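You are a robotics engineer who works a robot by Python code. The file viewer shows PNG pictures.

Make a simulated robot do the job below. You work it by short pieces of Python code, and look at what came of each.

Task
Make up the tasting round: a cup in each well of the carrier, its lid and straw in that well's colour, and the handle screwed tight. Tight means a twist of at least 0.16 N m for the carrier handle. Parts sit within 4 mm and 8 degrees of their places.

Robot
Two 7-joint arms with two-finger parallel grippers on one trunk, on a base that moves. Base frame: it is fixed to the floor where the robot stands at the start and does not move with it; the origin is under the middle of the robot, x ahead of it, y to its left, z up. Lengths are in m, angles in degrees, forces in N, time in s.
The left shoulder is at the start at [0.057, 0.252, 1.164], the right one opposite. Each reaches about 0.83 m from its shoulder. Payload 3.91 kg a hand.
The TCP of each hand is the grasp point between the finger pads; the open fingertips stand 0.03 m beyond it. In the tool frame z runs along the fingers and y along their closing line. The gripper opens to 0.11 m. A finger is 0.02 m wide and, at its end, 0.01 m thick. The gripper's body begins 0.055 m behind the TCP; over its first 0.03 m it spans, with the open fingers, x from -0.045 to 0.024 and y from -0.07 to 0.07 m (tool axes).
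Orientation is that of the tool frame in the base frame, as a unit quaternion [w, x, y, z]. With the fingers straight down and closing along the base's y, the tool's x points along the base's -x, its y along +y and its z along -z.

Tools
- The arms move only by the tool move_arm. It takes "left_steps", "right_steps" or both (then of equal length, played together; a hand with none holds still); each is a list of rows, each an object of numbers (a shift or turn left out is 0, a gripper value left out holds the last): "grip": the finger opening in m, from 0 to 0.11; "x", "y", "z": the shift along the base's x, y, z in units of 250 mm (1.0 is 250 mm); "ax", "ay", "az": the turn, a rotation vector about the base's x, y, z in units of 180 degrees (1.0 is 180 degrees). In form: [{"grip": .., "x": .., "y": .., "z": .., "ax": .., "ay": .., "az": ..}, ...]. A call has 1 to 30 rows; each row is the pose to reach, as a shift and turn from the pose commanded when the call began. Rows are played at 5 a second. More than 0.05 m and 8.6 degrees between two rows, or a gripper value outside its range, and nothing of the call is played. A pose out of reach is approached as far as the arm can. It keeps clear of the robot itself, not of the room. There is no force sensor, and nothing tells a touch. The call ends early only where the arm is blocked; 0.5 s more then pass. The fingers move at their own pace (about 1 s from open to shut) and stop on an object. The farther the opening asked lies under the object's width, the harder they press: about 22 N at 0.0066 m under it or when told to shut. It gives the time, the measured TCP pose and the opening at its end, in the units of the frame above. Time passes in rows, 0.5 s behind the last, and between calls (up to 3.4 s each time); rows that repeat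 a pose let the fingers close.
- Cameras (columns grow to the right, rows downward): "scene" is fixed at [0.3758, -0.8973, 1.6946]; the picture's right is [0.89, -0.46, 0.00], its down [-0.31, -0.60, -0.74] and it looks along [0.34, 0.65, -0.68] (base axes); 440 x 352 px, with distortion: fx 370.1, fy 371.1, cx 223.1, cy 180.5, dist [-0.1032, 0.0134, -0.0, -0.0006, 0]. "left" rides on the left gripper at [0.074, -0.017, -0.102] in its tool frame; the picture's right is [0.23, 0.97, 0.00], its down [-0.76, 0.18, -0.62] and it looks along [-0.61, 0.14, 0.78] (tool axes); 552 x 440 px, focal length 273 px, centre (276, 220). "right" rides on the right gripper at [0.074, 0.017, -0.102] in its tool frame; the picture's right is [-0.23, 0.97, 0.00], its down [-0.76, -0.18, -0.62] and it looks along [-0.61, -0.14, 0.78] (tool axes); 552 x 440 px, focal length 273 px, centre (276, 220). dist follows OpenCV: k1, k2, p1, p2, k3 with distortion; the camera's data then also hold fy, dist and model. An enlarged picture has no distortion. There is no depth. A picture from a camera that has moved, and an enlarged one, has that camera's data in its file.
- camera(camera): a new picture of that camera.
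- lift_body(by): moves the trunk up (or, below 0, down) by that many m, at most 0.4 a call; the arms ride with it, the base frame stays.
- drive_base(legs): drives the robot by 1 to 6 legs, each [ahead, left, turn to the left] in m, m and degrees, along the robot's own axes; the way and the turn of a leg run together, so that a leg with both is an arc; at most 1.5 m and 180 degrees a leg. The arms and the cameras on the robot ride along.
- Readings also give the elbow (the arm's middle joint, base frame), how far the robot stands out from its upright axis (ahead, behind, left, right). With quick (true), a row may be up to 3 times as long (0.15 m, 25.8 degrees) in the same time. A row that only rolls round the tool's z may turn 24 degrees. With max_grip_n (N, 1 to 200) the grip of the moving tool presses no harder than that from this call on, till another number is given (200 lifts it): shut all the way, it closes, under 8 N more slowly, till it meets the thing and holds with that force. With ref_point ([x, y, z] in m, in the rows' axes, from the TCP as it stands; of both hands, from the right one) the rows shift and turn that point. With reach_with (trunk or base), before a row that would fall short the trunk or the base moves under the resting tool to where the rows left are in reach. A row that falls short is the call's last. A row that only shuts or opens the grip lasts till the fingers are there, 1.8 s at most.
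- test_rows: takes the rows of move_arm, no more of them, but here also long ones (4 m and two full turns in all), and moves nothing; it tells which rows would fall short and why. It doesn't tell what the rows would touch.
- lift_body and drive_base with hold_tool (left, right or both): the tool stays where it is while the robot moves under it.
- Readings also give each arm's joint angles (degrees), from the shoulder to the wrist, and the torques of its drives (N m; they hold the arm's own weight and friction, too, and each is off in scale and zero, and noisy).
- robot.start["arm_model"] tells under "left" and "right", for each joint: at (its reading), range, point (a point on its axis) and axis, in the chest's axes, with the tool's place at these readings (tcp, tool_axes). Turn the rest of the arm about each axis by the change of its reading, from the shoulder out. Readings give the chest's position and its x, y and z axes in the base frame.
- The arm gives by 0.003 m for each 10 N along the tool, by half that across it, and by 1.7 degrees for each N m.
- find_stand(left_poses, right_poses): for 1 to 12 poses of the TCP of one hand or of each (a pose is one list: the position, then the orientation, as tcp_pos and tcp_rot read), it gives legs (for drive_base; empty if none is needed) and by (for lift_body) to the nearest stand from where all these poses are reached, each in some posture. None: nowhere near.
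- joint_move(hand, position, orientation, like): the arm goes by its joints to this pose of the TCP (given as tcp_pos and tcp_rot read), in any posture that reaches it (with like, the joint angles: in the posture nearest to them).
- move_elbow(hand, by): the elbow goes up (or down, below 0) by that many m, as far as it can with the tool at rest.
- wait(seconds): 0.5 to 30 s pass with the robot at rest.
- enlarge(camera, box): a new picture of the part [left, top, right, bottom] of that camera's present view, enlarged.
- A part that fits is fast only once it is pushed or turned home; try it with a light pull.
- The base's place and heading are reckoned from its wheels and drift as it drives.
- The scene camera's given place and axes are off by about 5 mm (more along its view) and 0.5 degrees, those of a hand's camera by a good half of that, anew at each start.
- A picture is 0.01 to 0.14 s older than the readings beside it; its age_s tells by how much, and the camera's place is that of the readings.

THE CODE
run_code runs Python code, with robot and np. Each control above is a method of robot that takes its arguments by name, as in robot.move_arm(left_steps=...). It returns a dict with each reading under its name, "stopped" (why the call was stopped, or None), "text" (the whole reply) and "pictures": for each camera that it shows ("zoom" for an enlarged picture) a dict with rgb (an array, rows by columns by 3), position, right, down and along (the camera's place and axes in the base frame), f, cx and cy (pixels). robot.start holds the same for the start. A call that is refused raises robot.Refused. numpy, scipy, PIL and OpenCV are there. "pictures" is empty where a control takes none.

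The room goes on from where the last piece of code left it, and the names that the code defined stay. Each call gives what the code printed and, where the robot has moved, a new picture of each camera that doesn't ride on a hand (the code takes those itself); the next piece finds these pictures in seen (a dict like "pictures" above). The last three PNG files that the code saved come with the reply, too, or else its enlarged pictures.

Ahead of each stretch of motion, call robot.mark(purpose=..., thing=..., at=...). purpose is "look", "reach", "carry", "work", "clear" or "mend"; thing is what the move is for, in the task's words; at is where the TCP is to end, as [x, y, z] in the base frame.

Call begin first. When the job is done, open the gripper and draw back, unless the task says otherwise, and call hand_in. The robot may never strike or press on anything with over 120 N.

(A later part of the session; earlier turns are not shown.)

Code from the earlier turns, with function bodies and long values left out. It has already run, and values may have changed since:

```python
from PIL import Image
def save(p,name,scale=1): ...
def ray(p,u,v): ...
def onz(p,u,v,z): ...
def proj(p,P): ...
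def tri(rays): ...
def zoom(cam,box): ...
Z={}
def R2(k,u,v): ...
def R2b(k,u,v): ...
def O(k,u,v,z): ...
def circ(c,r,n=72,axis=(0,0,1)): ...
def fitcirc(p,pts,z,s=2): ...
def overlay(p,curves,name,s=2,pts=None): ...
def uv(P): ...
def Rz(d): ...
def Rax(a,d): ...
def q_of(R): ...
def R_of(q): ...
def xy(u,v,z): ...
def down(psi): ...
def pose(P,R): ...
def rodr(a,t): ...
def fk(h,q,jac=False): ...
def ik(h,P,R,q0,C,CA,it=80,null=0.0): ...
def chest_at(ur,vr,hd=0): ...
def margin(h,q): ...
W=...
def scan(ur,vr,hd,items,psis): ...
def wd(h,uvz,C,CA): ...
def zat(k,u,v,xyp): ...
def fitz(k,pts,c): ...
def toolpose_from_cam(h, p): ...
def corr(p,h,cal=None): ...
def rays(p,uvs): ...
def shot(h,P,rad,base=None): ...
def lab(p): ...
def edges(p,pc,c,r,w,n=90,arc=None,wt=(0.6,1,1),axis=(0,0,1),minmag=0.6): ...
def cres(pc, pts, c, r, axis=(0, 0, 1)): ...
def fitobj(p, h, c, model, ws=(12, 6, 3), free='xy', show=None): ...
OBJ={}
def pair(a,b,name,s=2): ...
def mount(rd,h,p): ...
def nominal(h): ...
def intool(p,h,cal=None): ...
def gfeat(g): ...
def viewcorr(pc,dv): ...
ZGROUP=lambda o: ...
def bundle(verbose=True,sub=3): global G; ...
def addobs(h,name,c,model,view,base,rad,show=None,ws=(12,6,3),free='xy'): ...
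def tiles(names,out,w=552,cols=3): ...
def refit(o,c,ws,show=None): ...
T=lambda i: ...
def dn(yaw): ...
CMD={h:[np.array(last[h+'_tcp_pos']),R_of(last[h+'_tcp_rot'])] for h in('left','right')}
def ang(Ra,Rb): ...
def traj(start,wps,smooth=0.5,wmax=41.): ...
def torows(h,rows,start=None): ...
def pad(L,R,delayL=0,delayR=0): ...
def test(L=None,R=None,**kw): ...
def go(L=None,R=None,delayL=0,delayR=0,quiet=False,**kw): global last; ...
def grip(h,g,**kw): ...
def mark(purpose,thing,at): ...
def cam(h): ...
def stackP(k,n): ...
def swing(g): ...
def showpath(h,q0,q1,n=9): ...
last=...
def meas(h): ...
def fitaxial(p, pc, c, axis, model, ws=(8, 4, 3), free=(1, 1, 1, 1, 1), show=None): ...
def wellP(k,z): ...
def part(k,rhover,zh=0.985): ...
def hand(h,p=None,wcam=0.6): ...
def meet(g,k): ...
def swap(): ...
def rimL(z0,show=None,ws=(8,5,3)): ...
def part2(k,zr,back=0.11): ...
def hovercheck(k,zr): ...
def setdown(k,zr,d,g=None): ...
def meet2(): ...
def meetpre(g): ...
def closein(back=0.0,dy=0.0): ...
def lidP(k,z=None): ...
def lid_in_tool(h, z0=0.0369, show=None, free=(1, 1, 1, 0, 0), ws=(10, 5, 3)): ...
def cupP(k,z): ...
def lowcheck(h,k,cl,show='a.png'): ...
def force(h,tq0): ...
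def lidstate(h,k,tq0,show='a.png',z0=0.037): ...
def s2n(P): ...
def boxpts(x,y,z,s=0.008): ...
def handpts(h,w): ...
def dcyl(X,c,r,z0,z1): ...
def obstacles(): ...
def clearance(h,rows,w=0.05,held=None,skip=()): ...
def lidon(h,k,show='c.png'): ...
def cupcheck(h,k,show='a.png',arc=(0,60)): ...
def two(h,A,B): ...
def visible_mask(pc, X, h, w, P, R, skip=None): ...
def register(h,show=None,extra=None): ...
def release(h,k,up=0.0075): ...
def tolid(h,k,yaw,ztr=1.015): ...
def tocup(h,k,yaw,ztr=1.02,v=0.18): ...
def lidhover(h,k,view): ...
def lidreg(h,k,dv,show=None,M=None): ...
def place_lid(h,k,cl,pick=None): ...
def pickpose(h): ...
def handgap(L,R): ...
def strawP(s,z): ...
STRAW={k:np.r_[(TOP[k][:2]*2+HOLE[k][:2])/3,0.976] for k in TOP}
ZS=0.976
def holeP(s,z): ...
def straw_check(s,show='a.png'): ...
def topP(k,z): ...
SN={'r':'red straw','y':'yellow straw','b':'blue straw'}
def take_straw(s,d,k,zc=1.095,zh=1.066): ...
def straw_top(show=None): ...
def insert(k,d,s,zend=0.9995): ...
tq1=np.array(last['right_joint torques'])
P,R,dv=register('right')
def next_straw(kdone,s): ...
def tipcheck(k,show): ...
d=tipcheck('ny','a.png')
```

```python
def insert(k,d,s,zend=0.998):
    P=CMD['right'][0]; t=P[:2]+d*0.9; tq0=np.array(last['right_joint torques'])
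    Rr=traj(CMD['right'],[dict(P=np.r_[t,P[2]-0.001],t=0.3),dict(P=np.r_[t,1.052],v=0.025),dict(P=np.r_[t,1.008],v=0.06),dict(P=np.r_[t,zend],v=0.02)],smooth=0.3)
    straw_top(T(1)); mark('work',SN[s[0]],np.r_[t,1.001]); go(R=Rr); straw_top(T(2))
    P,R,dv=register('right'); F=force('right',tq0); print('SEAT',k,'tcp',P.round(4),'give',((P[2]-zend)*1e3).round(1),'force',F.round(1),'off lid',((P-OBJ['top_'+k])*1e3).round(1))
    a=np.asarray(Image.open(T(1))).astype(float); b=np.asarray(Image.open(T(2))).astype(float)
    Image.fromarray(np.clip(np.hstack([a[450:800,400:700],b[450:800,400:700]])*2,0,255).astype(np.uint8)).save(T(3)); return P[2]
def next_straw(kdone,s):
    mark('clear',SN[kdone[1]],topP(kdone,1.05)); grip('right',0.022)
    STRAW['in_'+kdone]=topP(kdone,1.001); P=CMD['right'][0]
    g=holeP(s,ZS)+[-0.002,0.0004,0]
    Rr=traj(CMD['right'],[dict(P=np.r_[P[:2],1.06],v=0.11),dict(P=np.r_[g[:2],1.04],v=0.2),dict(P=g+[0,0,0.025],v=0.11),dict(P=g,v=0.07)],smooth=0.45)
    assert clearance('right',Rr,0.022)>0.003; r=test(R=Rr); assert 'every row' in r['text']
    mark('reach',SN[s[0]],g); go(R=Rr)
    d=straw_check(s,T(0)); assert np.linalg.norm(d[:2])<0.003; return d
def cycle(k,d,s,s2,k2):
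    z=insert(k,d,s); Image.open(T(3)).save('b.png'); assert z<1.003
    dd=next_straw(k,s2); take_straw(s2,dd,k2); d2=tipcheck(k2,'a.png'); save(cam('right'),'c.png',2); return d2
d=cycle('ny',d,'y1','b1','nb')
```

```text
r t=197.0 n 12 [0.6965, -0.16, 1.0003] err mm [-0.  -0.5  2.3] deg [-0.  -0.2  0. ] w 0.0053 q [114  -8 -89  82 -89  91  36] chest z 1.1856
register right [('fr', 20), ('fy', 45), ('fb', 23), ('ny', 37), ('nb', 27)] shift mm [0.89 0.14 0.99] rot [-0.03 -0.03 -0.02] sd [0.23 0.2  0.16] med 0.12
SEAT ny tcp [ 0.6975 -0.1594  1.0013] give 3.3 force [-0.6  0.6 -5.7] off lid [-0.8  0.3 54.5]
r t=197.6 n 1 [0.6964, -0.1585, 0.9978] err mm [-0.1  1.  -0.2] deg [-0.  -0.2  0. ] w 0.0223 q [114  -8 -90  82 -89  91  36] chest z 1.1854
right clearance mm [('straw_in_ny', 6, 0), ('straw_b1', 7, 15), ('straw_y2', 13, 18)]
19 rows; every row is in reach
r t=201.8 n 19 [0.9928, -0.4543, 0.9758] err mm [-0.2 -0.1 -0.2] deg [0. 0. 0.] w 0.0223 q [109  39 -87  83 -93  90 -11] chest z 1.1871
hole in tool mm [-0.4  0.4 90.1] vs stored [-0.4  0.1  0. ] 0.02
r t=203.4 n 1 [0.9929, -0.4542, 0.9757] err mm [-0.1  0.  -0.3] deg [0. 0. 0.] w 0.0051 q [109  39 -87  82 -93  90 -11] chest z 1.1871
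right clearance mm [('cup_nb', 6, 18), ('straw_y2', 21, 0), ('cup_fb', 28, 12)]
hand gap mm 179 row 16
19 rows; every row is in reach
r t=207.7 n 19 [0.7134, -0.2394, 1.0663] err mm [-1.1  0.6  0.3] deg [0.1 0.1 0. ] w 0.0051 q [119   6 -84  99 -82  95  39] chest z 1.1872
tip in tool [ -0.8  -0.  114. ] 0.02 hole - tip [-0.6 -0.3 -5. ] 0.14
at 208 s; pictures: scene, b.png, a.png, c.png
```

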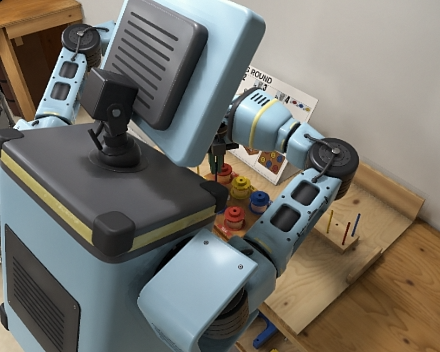

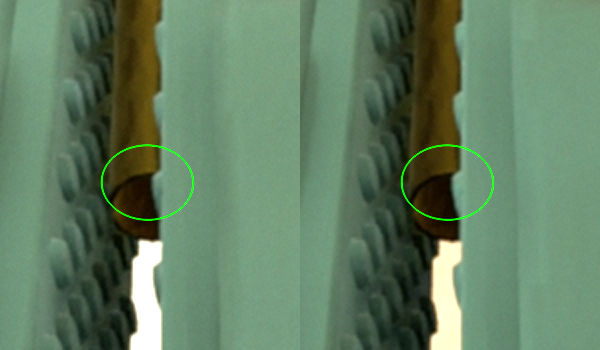

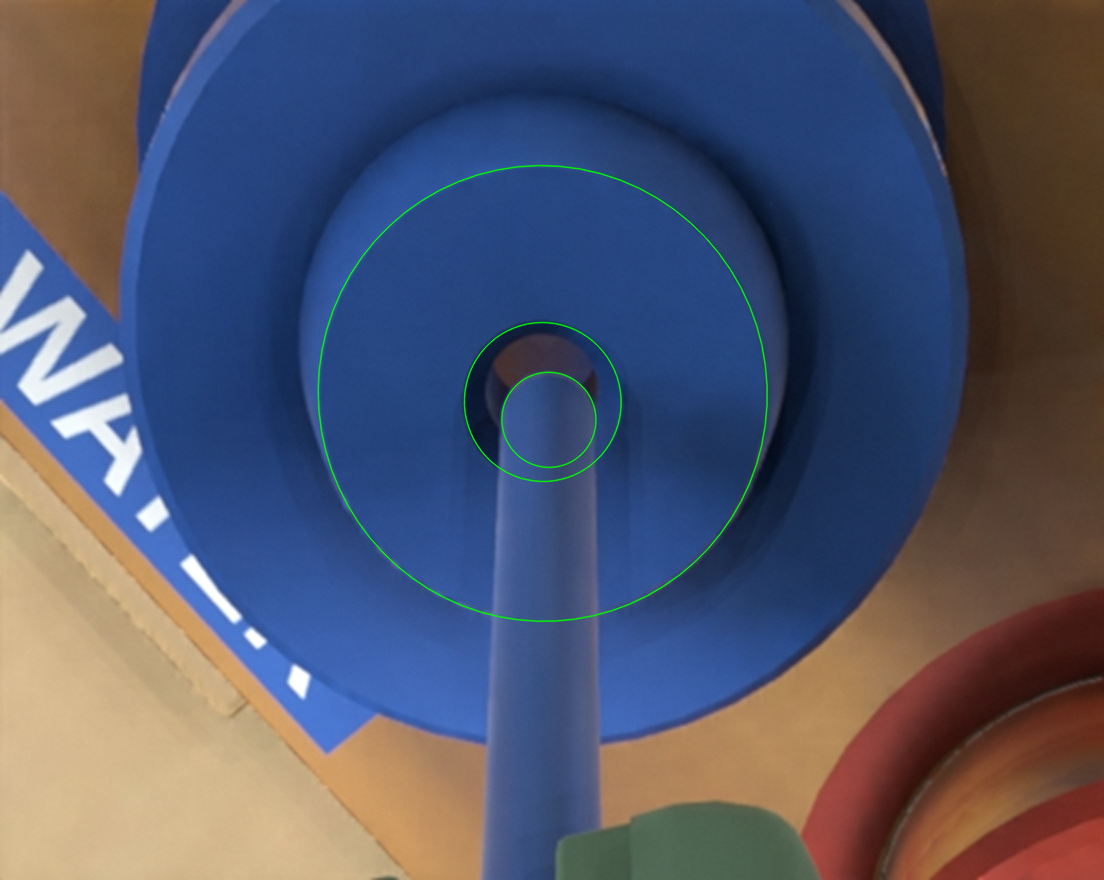

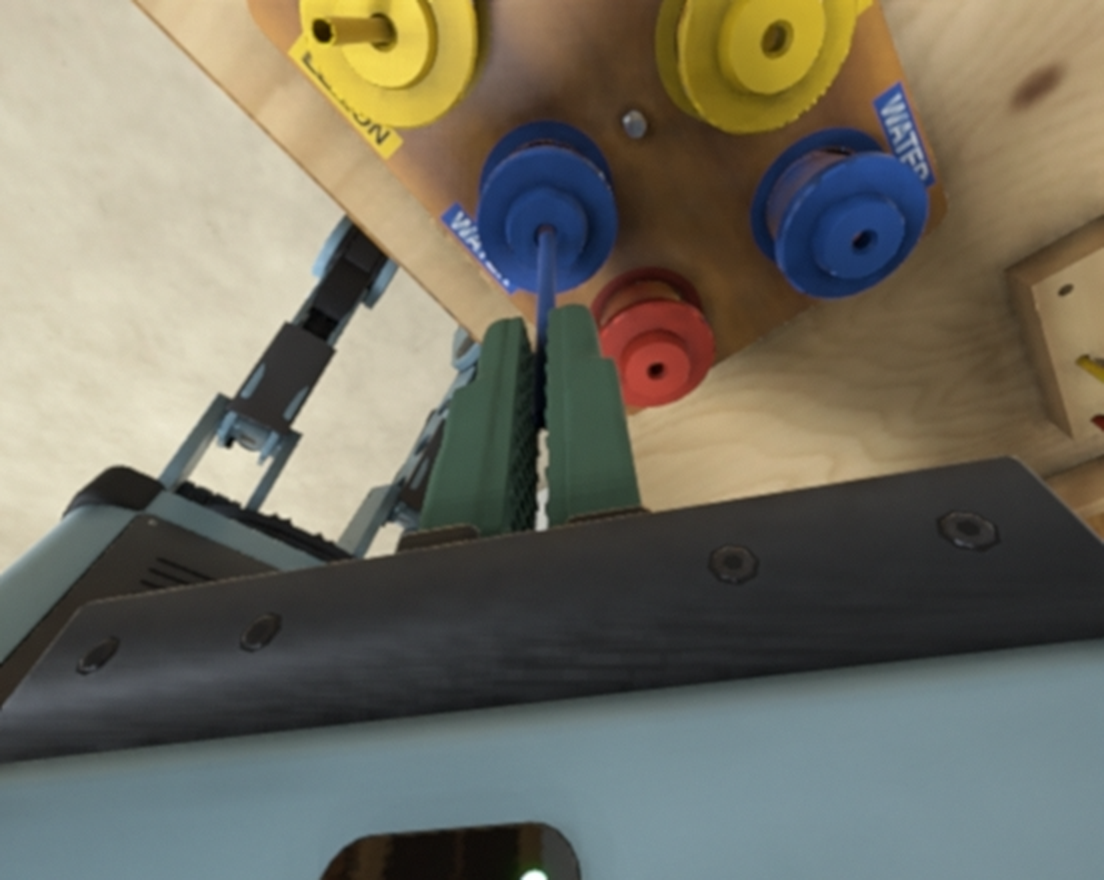

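```python
d=cycle('nb',d,'b1','y2','fy')
```

```text
r t=210.3 n 12 [0.7145, -0.2395, 1.0003] err mm [0.6 0.8 2.3] deg [0.2 0.1 0. ] w 0.0051 q [114   6 -90 100 -88  90  40] chest z 1.188
register right [('fy', 21), ('fb', 47), ('ny', 11), ('nb', 38), ('nr', 28)] shift mm [0.21 0.37 1.33] rot [0.03 0.   0.02] sd [0.24 0.26 0.16] med 0.11
SEAT nb tcp [ 0.7146 -0.2389  1.0004] give 2.4 force [ 0.2 -0.9 -3.6] off lid [ 0.1  1.1 53.6]
r t=210.9 n 1 [0.7143, -0.2391, 0.9973] err mm [ 0.4  1.2 -0.7] deg [0.2 0.1 0. ] w 0.0222 q [114   6 -90 101 -88  89  40] chest z 1.1879
right clearance mm [('straw_y2', 7, 16), ('straw_in_nb', 7, 0), ('cup_nb', 25, 0)]
17 rows; every row is in reach
r t=214.6 n 17 [0.9497, -0.4647, 0.9763] err mm [ 0.6 -1.4  0.3] deg [0.2 0.1 0. ] w 0.0222 q [110  44 -88  95 -92  90  -4] chest z 1.1869
hole in tool mm [-0.   1.5 90.6] vs stored [-0.7  0.1  0. ] 0.02
r t=216.3 n 2 [0.9514, -0.4646, 0.9771] err mm [ 1.2 -1.   1.1] deg [0.2 0.1 0.2] w 0.005 q [110  44 -88  95 -92  90  -4] chest z 1.1869
right clearance mm [('cup_fy', 6, 16), ('cup_fb', 27, 11), ('straw_r2', 35, 0)]
hand gap mm 156 row 14
17 rows; every row is in reach
r t=220.0 n 17 [0.8087, -0.2189, 1.0674] err mm [-0.3 -0.2  1.4] deg [0.2 0.1 0.2] w 0.005 q [118   5 -85  80 -85  96  21] chest z 1.1901
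tip in tool [ -0.3  -0.  114. ] 0.02 hole - tip [-0.  -0.1 -4.6] 0.18
at 220 s; pictures: scene, b.png, a.png, c.png
```

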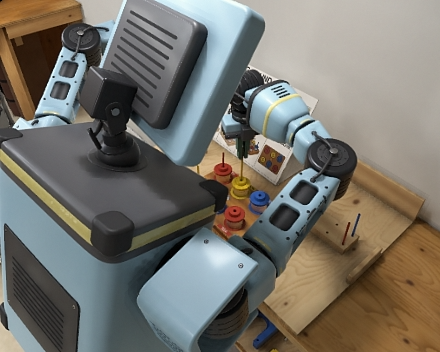

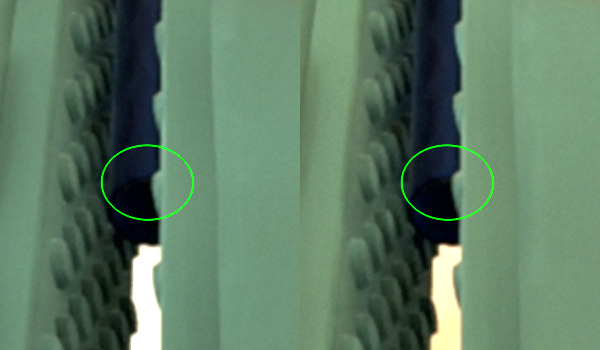

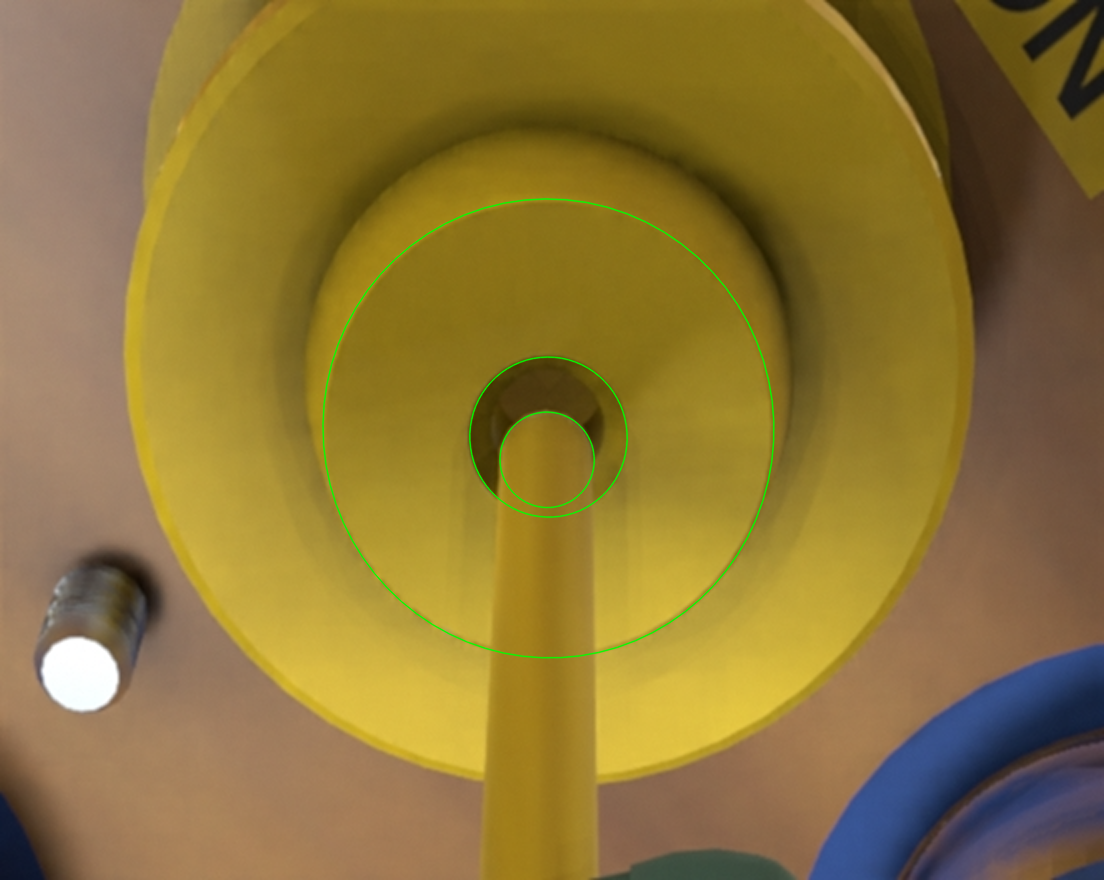

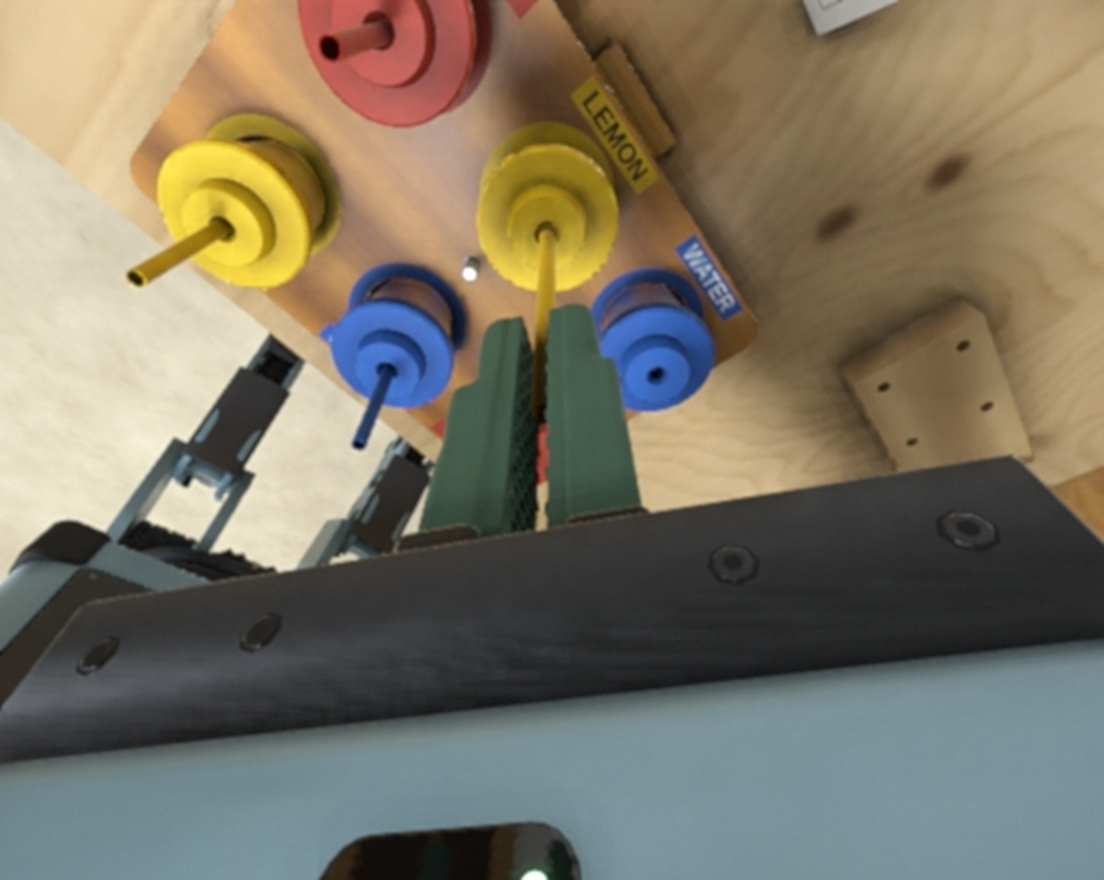

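```python
# the stud is in plain view here: measure it against the rings before going on
def studobs(h,show=None):
    P,R,dv=register(h); c0=np.r_[np.mean([OBJ['w_'+k][:2] for k in W],0),0.9115]; p=shot(h,c0,0.012); pc=viewcorr(corr(p,h),dv)
    c,a,e=fitaxial(p,pc,c0,[0,0,1],[(0,0.0029,None)],ws=(10,5,3),free=(1,1,0,0,0),show=show); print('stud top',c,'vs wells mean',((c-c0)*1e3).round(1),round(e*1e3,2)); STUD.append((pc['position'],(c-pc['position'])/np.linalg.norm(c-pc['position'])))
STUD=[]; studobs('right',T(5))
d=cycle('fy',d,'y2','r2','nr')
studobs('right',T(6)); tiles([T(5),T(6),T(3)],'b.png')
```

```text
register right [('fr', 15), ('fy', 35), ('fb', 29), ('ny', 46), ('nb', 39)] shift mm [1.07 0.81 1.57] rot [ 0.05  0.01 -0.12] sd [0.3  0.39 0.18] med 0.1
stud top [ 0.7619 -0.228   0.9115] vs wells mean [ 0. -0.  0.] 0.14
r t=222.6 n 12 [0.8092, -0.2183, 1.0015] err mm [0.2 0.5 3.5] deg [ 0.2 -0.   0.2] w 0.005 q [113   6 -89  82 -90  91  22] chest z 1.1903
register right [('fr', 16), ('fy', 37), ('fb', 30), ('ny', 49), ('nb', 36)] shift mm [ 0.74 -0.34  1.18] rot [-0.07 -0.05 -0.11] sd [0.23 0.28 0.17] med 0.12
SEAT fy tcp [ 0.8099 -0.218   1.0016] give 3.6 force [  0.3   0.8 -10.2] off lid [ 0.9  0.7 55.1]
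r t=223.4 n 1 [0.8085, -0.2179, 0.9974] err mm [-0.5  0.9 -0.6] deg [ 0.2 -0.   0.2] w 0.0222 q [112   6 -90  82 -90  90  22] chest z 1.19
right clearance mm [('straw_r2', 7, 16), ('straw_in_fy', 7, 0), ('straw_b2', 12, 16)]
17 rows; every row is in reach
r t=227.2 n 17 [0.9602, -0.5169, 0.9762] err mm [-0.4  0.1  0.2] deg [ 0.2 -0.   0.2] w 0.0222 q [109  52 -88  97 -92  89  -9] chest z 1.1876
hole in tool mm [-1.9  0.9 91.7] vs stored [-1.9 -0.7  0. ] 0.02
r t=228.9 n 2 [0.9614, -0.5167, 0.9776] err mm [0.1 0.5 1.6] deg [ 0.2 -0.   0.2] w 0.0053 q [109  52 -88  97 -92  89 -10] chest z 1.1876
right clearance mm [('cup_nr', 6, 17), ('straw_b2', 19, 0), ('cup_nb', 50, 17)]
hand gap mm 248 row 15
18 rows; every row is in reach
r t=233.0 n 18 [0.7322, -0.3163, 1.0644] err mm [ 0.3  0.5 -1.6] deg [-0.1  0.2  0.1] w 0.0053 q [122  20 -86 113 -79  93  39] chest z 1.1844
tip in tool [ -1.3  -0.  114. ] 0.02 hole - tip [-0.2  1.6 -3.3] 0.12
register right [('fb', 19), ('nb', 13), ('nr', 32)] shift mm [-0.45 -0.06 -0.33] rot [ 0.01  0.   -0.03] sd [0.4  0.39 0.23] med 0.14
stud top [ 0.7619 -0.228   0.9115] vs wells mean [0. 0. 0.] 0.0
at 233 s; pictures: scene, a.png, c.png, b.png
```

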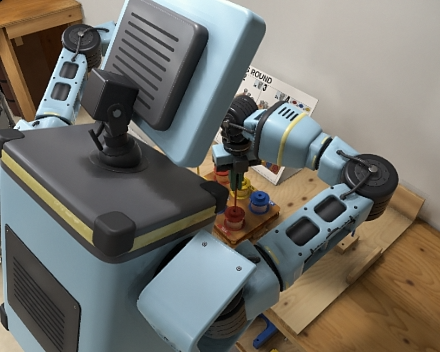

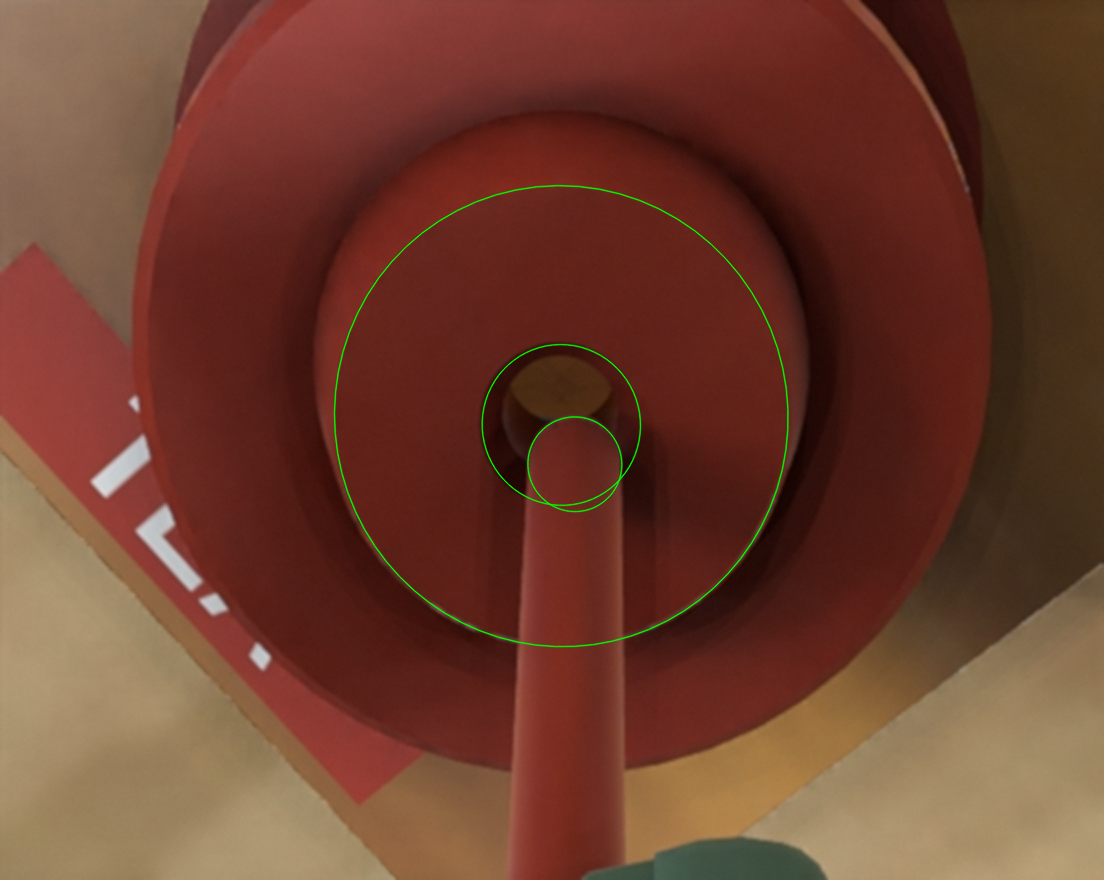

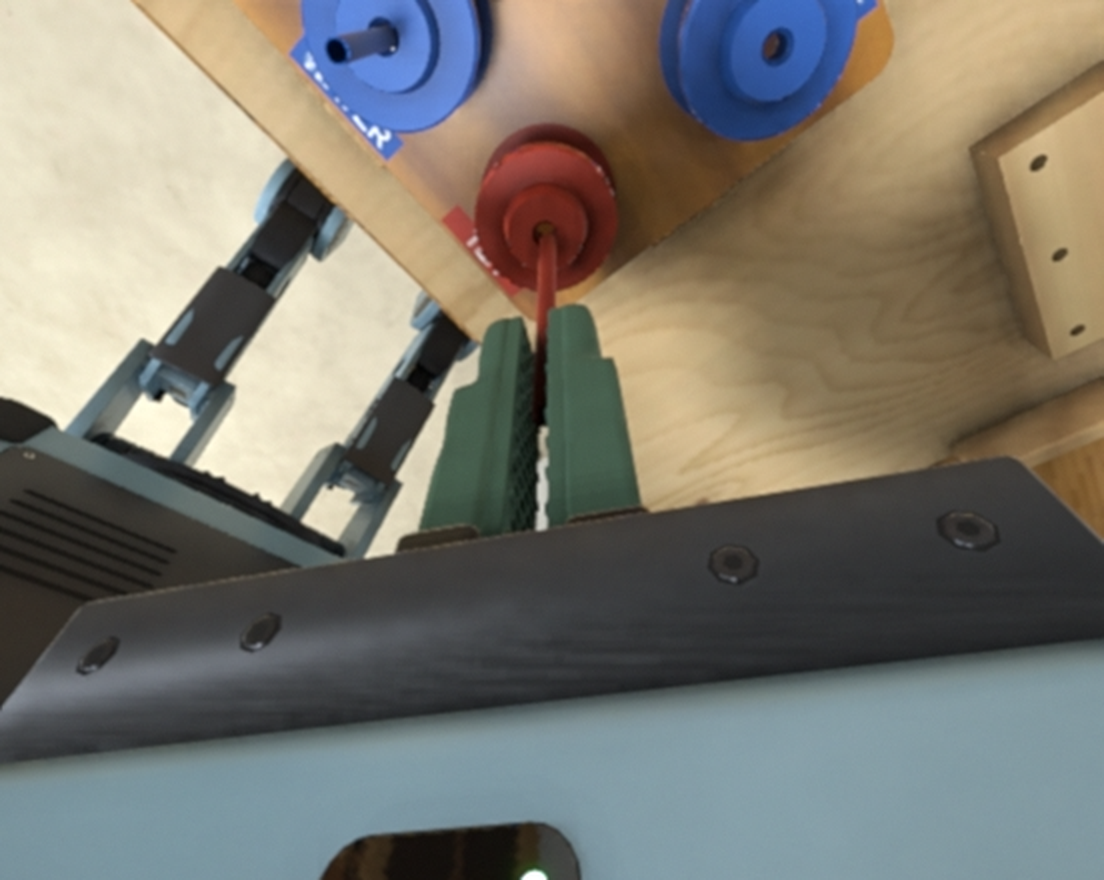

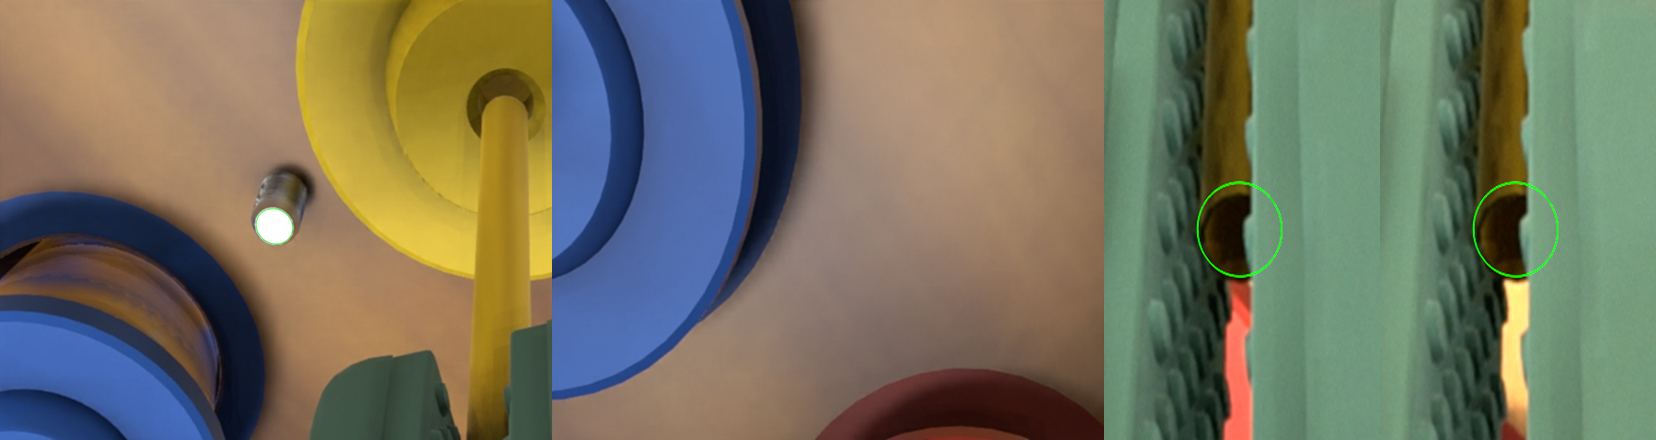

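```python
STUD=STUD[:1]; OBJ['stud']=np.array([0.7619,-0.228,0.9115])
d=cycle('nr',d,'r2','b2','fb')
```

```text
r t=235.9 n 12 [0.7316, -0.3158, 0.9999] err mm [-0.1 -0.5  1.9] deg [-0.2  0.   0.1] w 0.0053 q [116  19 -91 114 -87  89  40] chest z 1.1849
register right [('fb', 21), ('nb', 15), ('nr', 35)] shift mm [-0.92 -0.01  1.26] rot [ 0.01 -0.   -0.06] sd [0.31 0.3  0.17] med 0.12
SEAT nr tcp [ 0.7323 -0.3147  1.0005] give 2.5 force [-0.5  1.  -8.3] off lid [ 0.4  2.1 53.8]
r t=236.4 n 1 [0.7309, -0.3161, 0.9976] err mm [-0.8 -0.8 -0.4] deg [-0.2  0.   0.1] w 0.022 q [116  19 -92 114 -87  88  40] chest z 1.1847
right clearance mm [('straw_b2', 7, 13), ('straw_in_nr', 7, 0), ('cup_nr', 25, 0)]
17 rows; every row is in reach
r t=240.2 n 17 [1.0051, -0.5072, 0.9747] err mm [ 0.3  0.4 -1.3] deg [-0.2  0.   0.1] w 0.022 q [112  46 -91  84 -90  89 -16] chest z 1.1844
hole in tool mm [-0.5  0.4 89.6] vs stored [-1.3 -0.3  0. ] 0.02
r t=241.8 n 1 [1.0052, -0.5073, 0.9748] err mm [ 0.4  0.3 -1.2] deg [-0.2  0.   0.1] w 0.0056 q [112  46 -91  84 -90  89 -16] chest z 1.1844
right clearance mm [('cup_fb', 6, 16), ('cup_fy', 53, 16), ('cup_nr', 65, 16)]
hand gap mm 235 row 14
17 rows; every row is in reach
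r t=245.6 n 17 [0.8246, -0.2976, 1.0661] err mm [0.  1.2 0.1] deg [-0.2  0.   0.1] w 0.0056 q [121  19 -87  96 -82  95  22] chest z 1.1848
tip in tool [ -0.5   0.  114. ] 0.02 hole - tip [ 0.7 -0.2 -5.1] 0.08
at 246 s; pictures: scene, b.png, a.png, c.png
```

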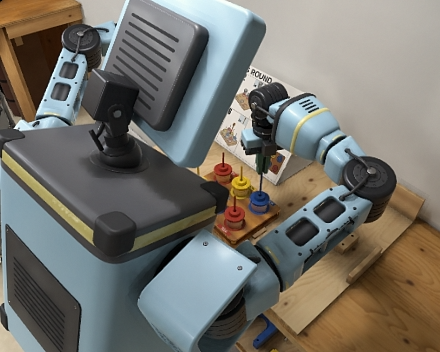

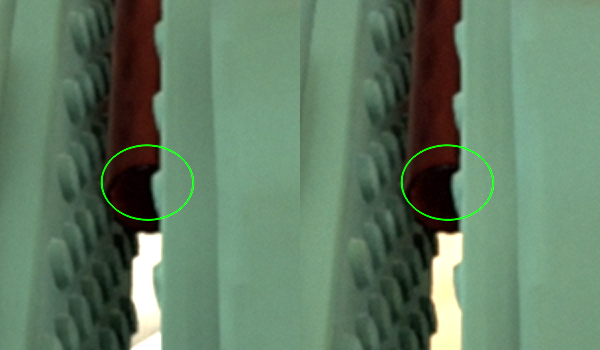

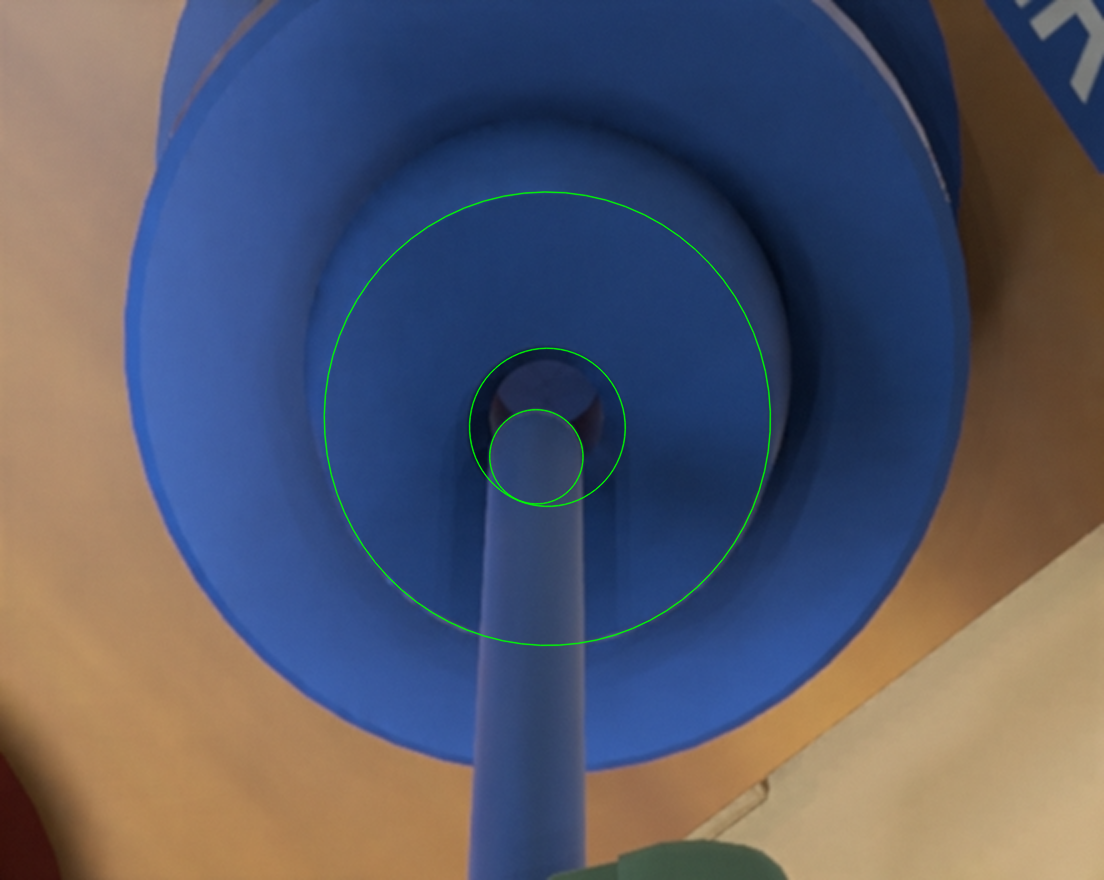

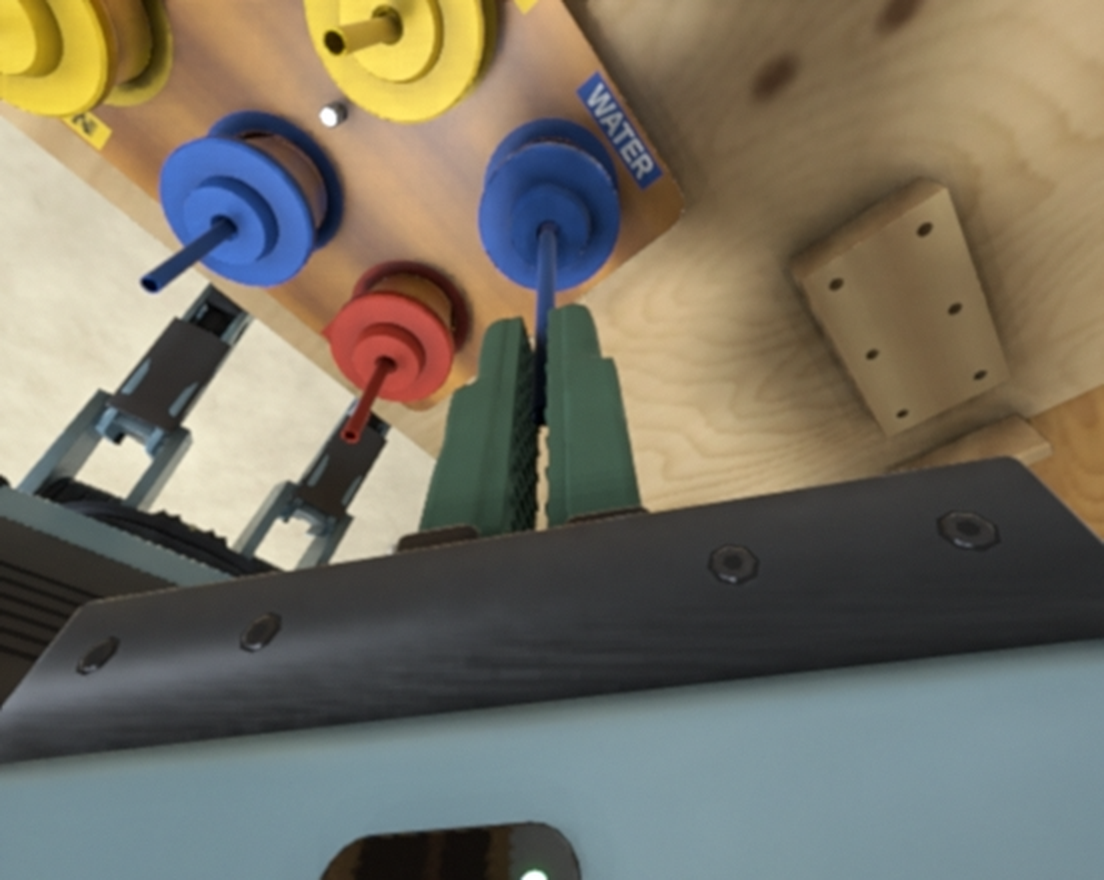

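```python
studobs('right')
z=insert('fb',d,'b2'); assert z<1.003
mark('clear','blue straw',topP('fb',1.06)); grip('right',0.022); STRAW['in_fb']=topP('fb',1.001)
pl=cam('left'); hb=OBJ['handle']
Z['hk']=shot('left',hb+[0,0,0.15],0.025,pl); Z['hf']=shot('left',hb+[0,0,0.01],0.015,pl)
overlay(corr(Z['hk'],'left'),[circ(hb+[0,0,z],0.016) for z in(0.135,0.158)],'a.png')
overlay(corr(Z['hf'],'left'),[circ(hb+[0,0,z],0.009) for z in(0.0,0.015)],'b.png'); Image.open(T(3)).save('c.png')
print(tri(STUD))
```

```text
register right [('fy', 13), ('fb', 38), ('ny', 24), ('nb', 47), ('nr', 36)] shift mm [ 0.95 -1.26 -0.05] rot [ 0.22 -0.   -0.09] sd [0.36 0.35 0.2 ] med 0.11
stud top [ 0.7619 -0.2281  0.9115] vs wells mean [ 0.1 -0.1  0. ] 0.12
r t=248.3 n 12 [0.8244, -0.2975, 1.0] err mm [-0.8  1.5  2. ] deg [-0.3 -0.1  0.1] w 0.0056 q [114  20 -92  97 -88  89  22] chest z 1.1889
register right [('fy', 15), ('fb', 40), ('ny', 22), ('nb', 51), ('nr', 33)] shift mm [ 0.87 -0.38  1.34] rot [ 0.07  0.04 -0.  ] sd [0.3  0.21 0.22] med 0.12
SEAT fb tcp [ 0.8256 -0.2979  1.    ] give 2.0 force [ 0.   1.2 -7.4] off lid [ 1.   0.9 53.2]
r t=248.9 n 1 [0.8242, -0.2976, 0.9984] err mm [-1.   1.4  0.4] deg [-0.3 -0.1  0.1] w 0.0224 q [114  20 -92  97 -88  89  22] chest z 1.1889
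(array([ 0.7619, -0.2281,  0.9114]), [1.4261914470703197e-05, 1.4261914470652513e-05])
at 249 s; pictures: scene, a.png, b.png, c.png
```

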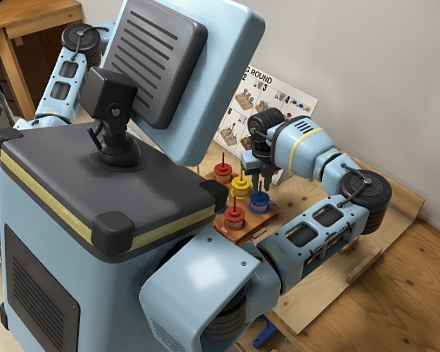

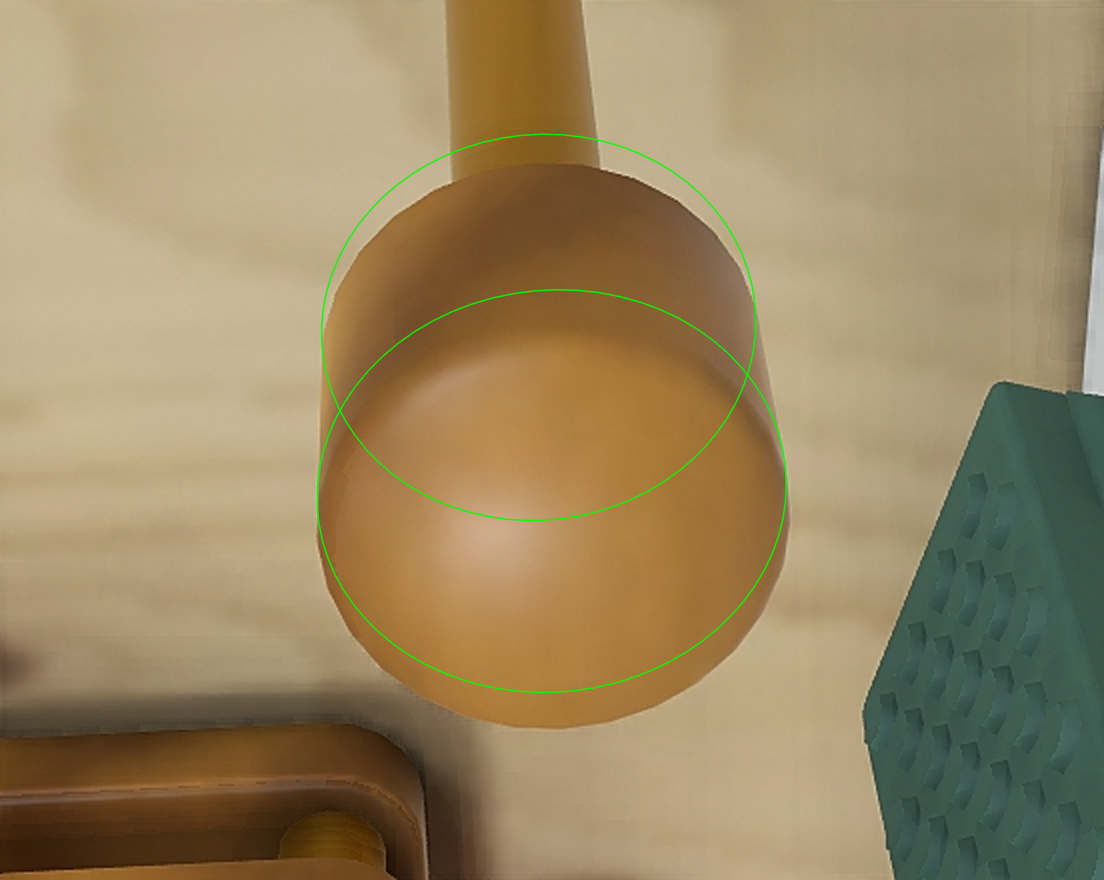

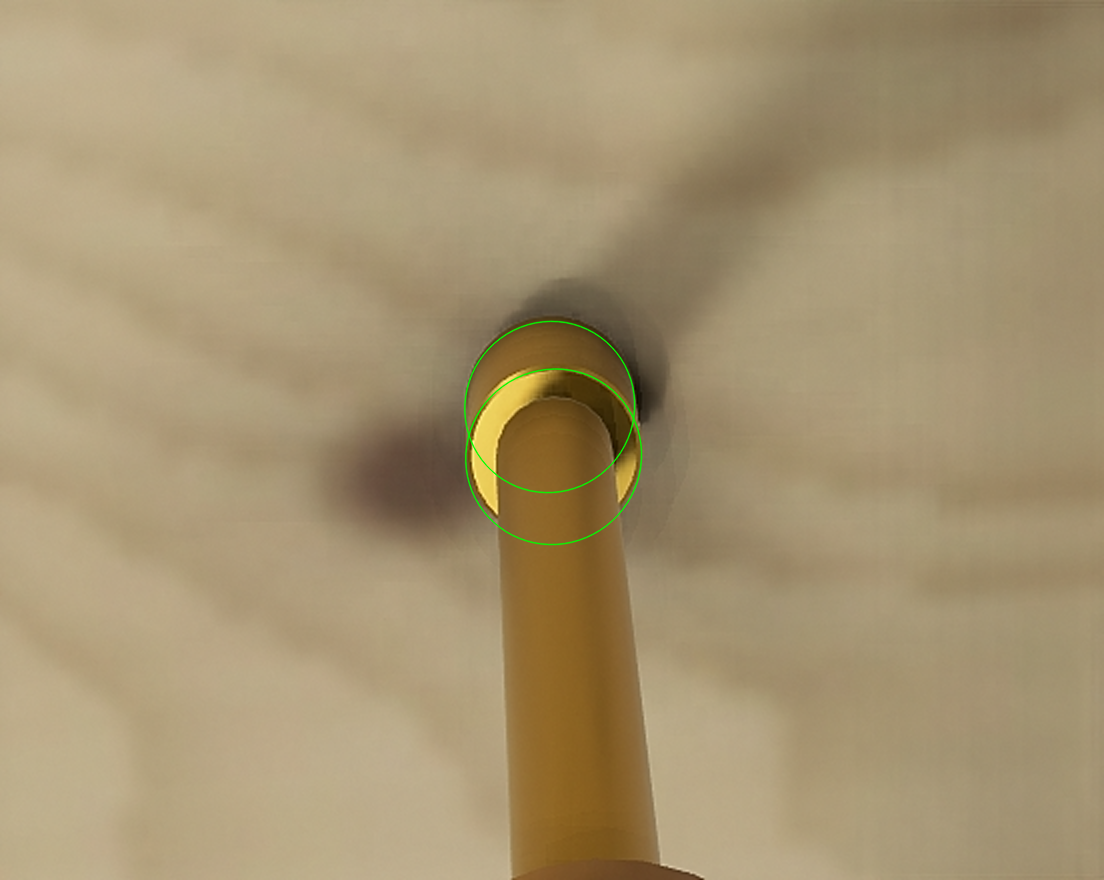

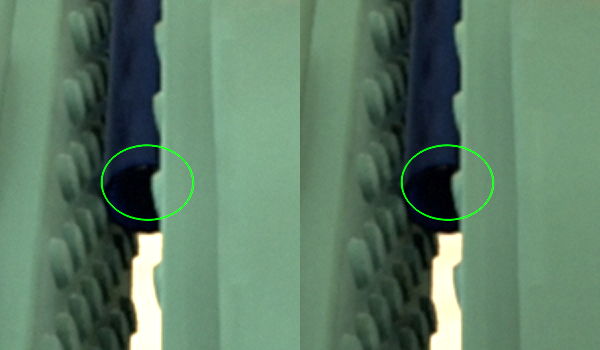

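```python
import inspect
print(CMD)
for k,v in OBJ.items(): print(k,np.round(v,4))
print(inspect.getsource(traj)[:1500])
print(obstacles())
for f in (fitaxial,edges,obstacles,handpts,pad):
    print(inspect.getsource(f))
pl=cam('left'); pr=cam('right'); ps=cam('scene')
save(pl,'l.png',2); save(pr,'r.png',2); save(ps,'s.png',2)
```

```text
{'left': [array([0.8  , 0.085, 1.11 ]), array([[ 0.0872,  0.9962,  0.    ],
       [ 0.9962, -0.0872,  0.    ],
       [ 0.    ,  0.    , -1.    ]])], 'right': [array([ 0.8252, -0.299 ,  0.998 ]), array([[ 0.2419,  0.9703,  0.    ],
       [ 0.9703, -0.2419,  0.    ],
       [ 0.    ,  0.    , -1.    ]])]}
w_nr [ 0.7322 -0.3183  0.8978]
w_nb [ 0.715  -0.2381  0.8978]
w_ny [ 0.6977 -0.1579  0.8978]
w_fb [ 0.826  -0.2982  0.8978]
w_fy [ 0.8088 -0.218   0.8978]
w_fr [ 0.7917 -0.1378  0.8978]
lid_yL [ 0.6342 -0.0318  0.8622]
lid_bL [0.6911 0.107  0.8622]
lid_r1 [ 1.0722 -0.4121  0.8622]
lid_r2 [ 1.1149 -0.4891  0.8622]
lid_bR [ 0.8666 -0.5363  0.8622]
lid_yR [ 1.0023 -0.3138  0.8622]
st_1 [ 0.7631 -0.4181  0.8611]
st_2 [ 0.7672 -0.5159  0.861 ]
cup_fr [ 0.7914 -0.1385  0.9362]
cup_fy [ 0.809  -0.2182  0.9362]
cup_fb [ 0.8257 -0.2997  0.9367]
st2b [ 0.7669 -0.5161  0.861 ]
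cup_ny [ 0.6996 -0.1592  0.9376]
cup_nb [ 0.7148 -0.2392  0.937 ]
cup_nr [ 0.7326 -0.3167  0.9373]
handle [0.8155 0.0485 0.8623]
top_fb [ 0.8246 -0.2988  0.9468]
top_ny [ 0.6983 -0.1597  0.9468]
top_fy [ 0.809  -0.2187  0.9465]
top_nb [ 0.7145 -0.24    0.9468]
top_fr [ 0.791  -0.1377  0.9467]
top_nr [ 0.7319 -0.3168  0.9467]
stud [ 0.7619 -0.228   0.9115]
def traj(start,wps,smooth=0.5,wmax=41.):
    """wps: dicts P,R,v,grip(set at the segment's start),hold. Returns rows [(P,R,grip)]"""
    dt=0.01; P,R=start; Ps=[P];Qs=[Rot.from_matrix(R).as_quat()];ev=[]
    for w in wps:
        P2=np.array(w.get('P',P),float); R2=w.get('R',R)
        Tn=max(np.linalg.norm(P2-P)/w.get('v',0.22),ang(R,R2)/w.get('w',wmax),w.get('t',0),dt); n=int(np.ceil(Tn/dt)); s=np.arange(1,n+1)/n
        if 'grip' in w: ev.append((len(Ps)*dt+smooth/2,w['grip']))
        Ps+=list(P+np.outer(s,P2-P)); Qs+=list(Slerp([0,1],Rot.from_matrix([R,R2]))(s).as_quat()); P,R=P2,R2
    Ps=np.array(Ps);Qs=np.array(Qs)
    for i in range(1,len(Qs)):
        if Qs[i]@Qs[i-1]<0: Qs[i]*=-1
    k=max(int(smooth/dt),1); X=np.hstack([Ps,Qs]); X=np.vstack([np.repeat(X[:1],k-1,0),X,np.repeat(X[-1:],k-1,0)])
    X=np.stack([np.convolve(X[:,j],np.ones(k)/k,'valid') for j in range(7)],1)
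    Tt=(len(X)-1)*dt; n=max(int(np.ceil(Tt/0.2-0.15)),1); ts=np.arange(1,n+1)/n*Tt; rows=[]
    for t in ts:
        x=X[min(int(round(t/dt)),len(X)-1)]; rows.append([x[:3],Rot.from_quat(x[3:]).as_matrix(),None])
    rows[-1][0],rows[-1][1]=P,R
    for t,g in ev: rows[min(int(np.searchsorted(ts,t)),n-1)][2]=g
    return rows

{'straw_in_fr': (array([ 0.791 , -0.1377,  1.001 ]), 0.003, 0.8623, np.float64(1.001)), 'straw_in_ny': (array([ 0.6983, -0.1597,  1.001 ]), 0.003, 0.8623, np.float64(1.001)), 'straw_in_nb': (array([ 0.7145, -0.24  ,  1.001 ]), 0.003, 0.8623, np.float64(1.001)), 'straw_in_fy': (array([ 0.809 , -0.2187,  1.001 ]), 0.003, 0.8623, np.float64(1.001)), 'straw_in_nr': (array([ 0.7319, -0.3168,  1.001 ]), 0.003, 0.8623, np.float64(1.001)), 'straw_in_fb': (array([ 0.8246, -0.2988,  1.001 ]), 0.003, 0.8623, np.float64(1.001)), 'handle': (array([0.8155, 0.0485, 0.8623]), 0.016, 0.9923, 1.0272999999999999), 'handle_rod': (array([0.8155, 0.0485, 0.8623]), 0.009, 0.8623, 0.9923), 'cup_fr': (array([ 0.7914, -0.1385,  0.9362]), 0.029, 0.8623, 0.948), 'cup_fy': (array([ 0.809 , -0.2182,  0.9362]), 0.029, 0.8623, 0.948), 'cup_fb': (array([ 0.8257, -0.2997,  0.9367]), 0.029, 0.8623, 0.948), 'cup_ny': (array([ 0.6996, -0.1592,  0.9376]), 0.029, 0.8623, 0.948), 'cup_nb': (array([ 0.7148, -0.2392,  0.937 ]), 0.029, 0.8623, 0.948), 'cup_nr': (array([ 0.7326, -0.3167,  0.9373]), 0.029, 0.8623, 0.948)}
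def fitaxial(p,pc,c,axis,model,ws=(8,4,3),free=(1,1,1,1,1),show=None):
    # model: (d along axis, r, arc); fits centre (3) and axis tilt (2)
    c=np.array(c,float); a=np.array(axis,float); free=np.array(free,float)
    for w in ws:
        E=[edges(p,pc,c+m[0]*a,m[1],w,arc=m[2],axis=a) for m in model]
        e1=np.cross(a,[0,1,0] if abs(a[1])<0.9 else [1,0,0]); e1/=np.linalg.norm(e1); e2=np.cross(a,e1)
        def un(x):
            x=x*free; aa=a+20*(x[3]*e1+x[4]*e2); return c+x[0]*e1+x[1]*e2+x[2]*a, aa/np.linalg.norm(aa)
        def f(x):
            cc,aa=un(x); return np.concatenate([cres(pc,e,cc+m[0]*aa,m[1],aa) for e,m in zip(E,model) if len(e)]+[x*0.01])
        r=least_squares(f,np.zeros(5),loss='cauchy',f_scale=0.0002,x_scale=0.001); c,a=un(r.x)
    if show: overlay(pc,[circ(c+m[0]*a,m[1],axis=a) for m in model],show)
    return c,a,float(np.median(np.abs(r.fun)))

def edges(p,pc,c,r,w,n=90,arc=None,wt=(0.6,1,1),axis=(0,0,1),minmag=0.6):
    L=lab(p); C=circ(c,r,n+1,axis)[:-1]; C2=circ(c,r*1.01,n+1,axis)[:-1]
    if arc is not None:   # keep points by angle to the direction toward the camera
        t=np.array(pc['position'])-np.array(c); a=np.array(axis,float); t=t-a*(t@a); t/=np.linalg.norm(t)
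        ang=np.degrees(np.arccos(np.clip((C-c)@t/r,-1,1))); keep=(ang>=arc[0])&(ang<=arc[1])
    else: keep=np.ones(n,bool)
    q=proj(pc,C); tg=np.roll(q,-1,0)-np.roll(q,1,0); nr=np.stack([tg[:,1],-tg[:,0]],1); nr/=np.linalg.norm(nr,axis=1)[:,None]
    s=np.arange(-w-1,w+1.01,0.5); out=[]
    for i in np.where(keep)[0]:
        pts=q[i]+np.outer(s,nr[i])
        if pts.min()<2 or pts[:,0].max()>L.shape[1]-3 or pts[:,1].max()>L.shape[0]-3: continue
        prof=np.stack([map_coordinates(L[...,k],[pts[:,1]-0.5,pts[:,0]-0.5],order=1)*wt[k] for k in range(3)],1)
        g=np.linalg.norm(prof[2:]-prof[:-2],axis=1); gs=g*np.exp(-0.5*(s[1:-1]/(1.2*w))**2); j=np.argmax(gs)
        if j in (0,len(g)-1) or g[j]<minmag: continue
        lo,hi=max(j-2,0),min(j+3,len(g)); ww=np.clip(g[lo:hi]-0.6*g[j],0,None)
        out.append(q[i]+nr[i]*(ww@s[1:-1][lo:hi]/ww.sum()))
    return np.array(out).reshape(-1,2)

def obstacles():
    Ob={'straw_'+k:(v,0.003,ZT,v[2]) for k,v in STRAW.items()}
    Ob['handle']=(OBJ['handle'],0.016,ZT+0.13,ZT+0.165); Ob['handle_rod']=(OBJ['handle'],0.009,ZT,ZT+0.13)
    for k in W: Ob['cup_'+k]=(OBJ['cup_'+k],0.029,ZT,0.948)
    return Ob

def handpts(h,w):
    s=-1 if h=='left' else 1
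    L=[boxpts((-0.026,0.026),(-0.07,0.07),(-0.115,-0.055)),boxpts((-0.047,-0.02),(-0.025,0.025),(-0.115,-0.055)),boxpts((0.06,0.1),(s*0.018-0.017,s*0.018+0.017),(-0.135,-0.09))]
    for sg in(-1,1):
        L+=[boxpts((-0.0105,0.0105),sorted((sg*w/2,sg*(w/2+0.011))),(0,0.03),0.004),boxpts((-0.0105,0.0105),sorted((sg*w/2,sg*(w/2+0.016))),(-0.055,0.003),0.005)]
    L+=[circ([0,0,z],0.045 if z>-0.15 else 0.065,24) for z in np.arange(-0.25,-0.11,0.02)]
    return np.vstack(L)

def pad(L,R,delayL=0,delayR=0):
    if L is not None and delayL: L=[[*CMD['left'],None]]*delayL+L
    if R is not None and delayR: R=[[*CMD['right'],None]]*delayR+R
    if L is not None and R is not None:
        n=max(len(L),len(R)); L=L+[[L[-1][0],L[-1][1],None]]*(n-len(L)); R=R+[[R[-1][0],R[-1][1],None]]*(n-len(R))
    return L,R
at 249 s; pictures: l.png, r.png, s.png
```

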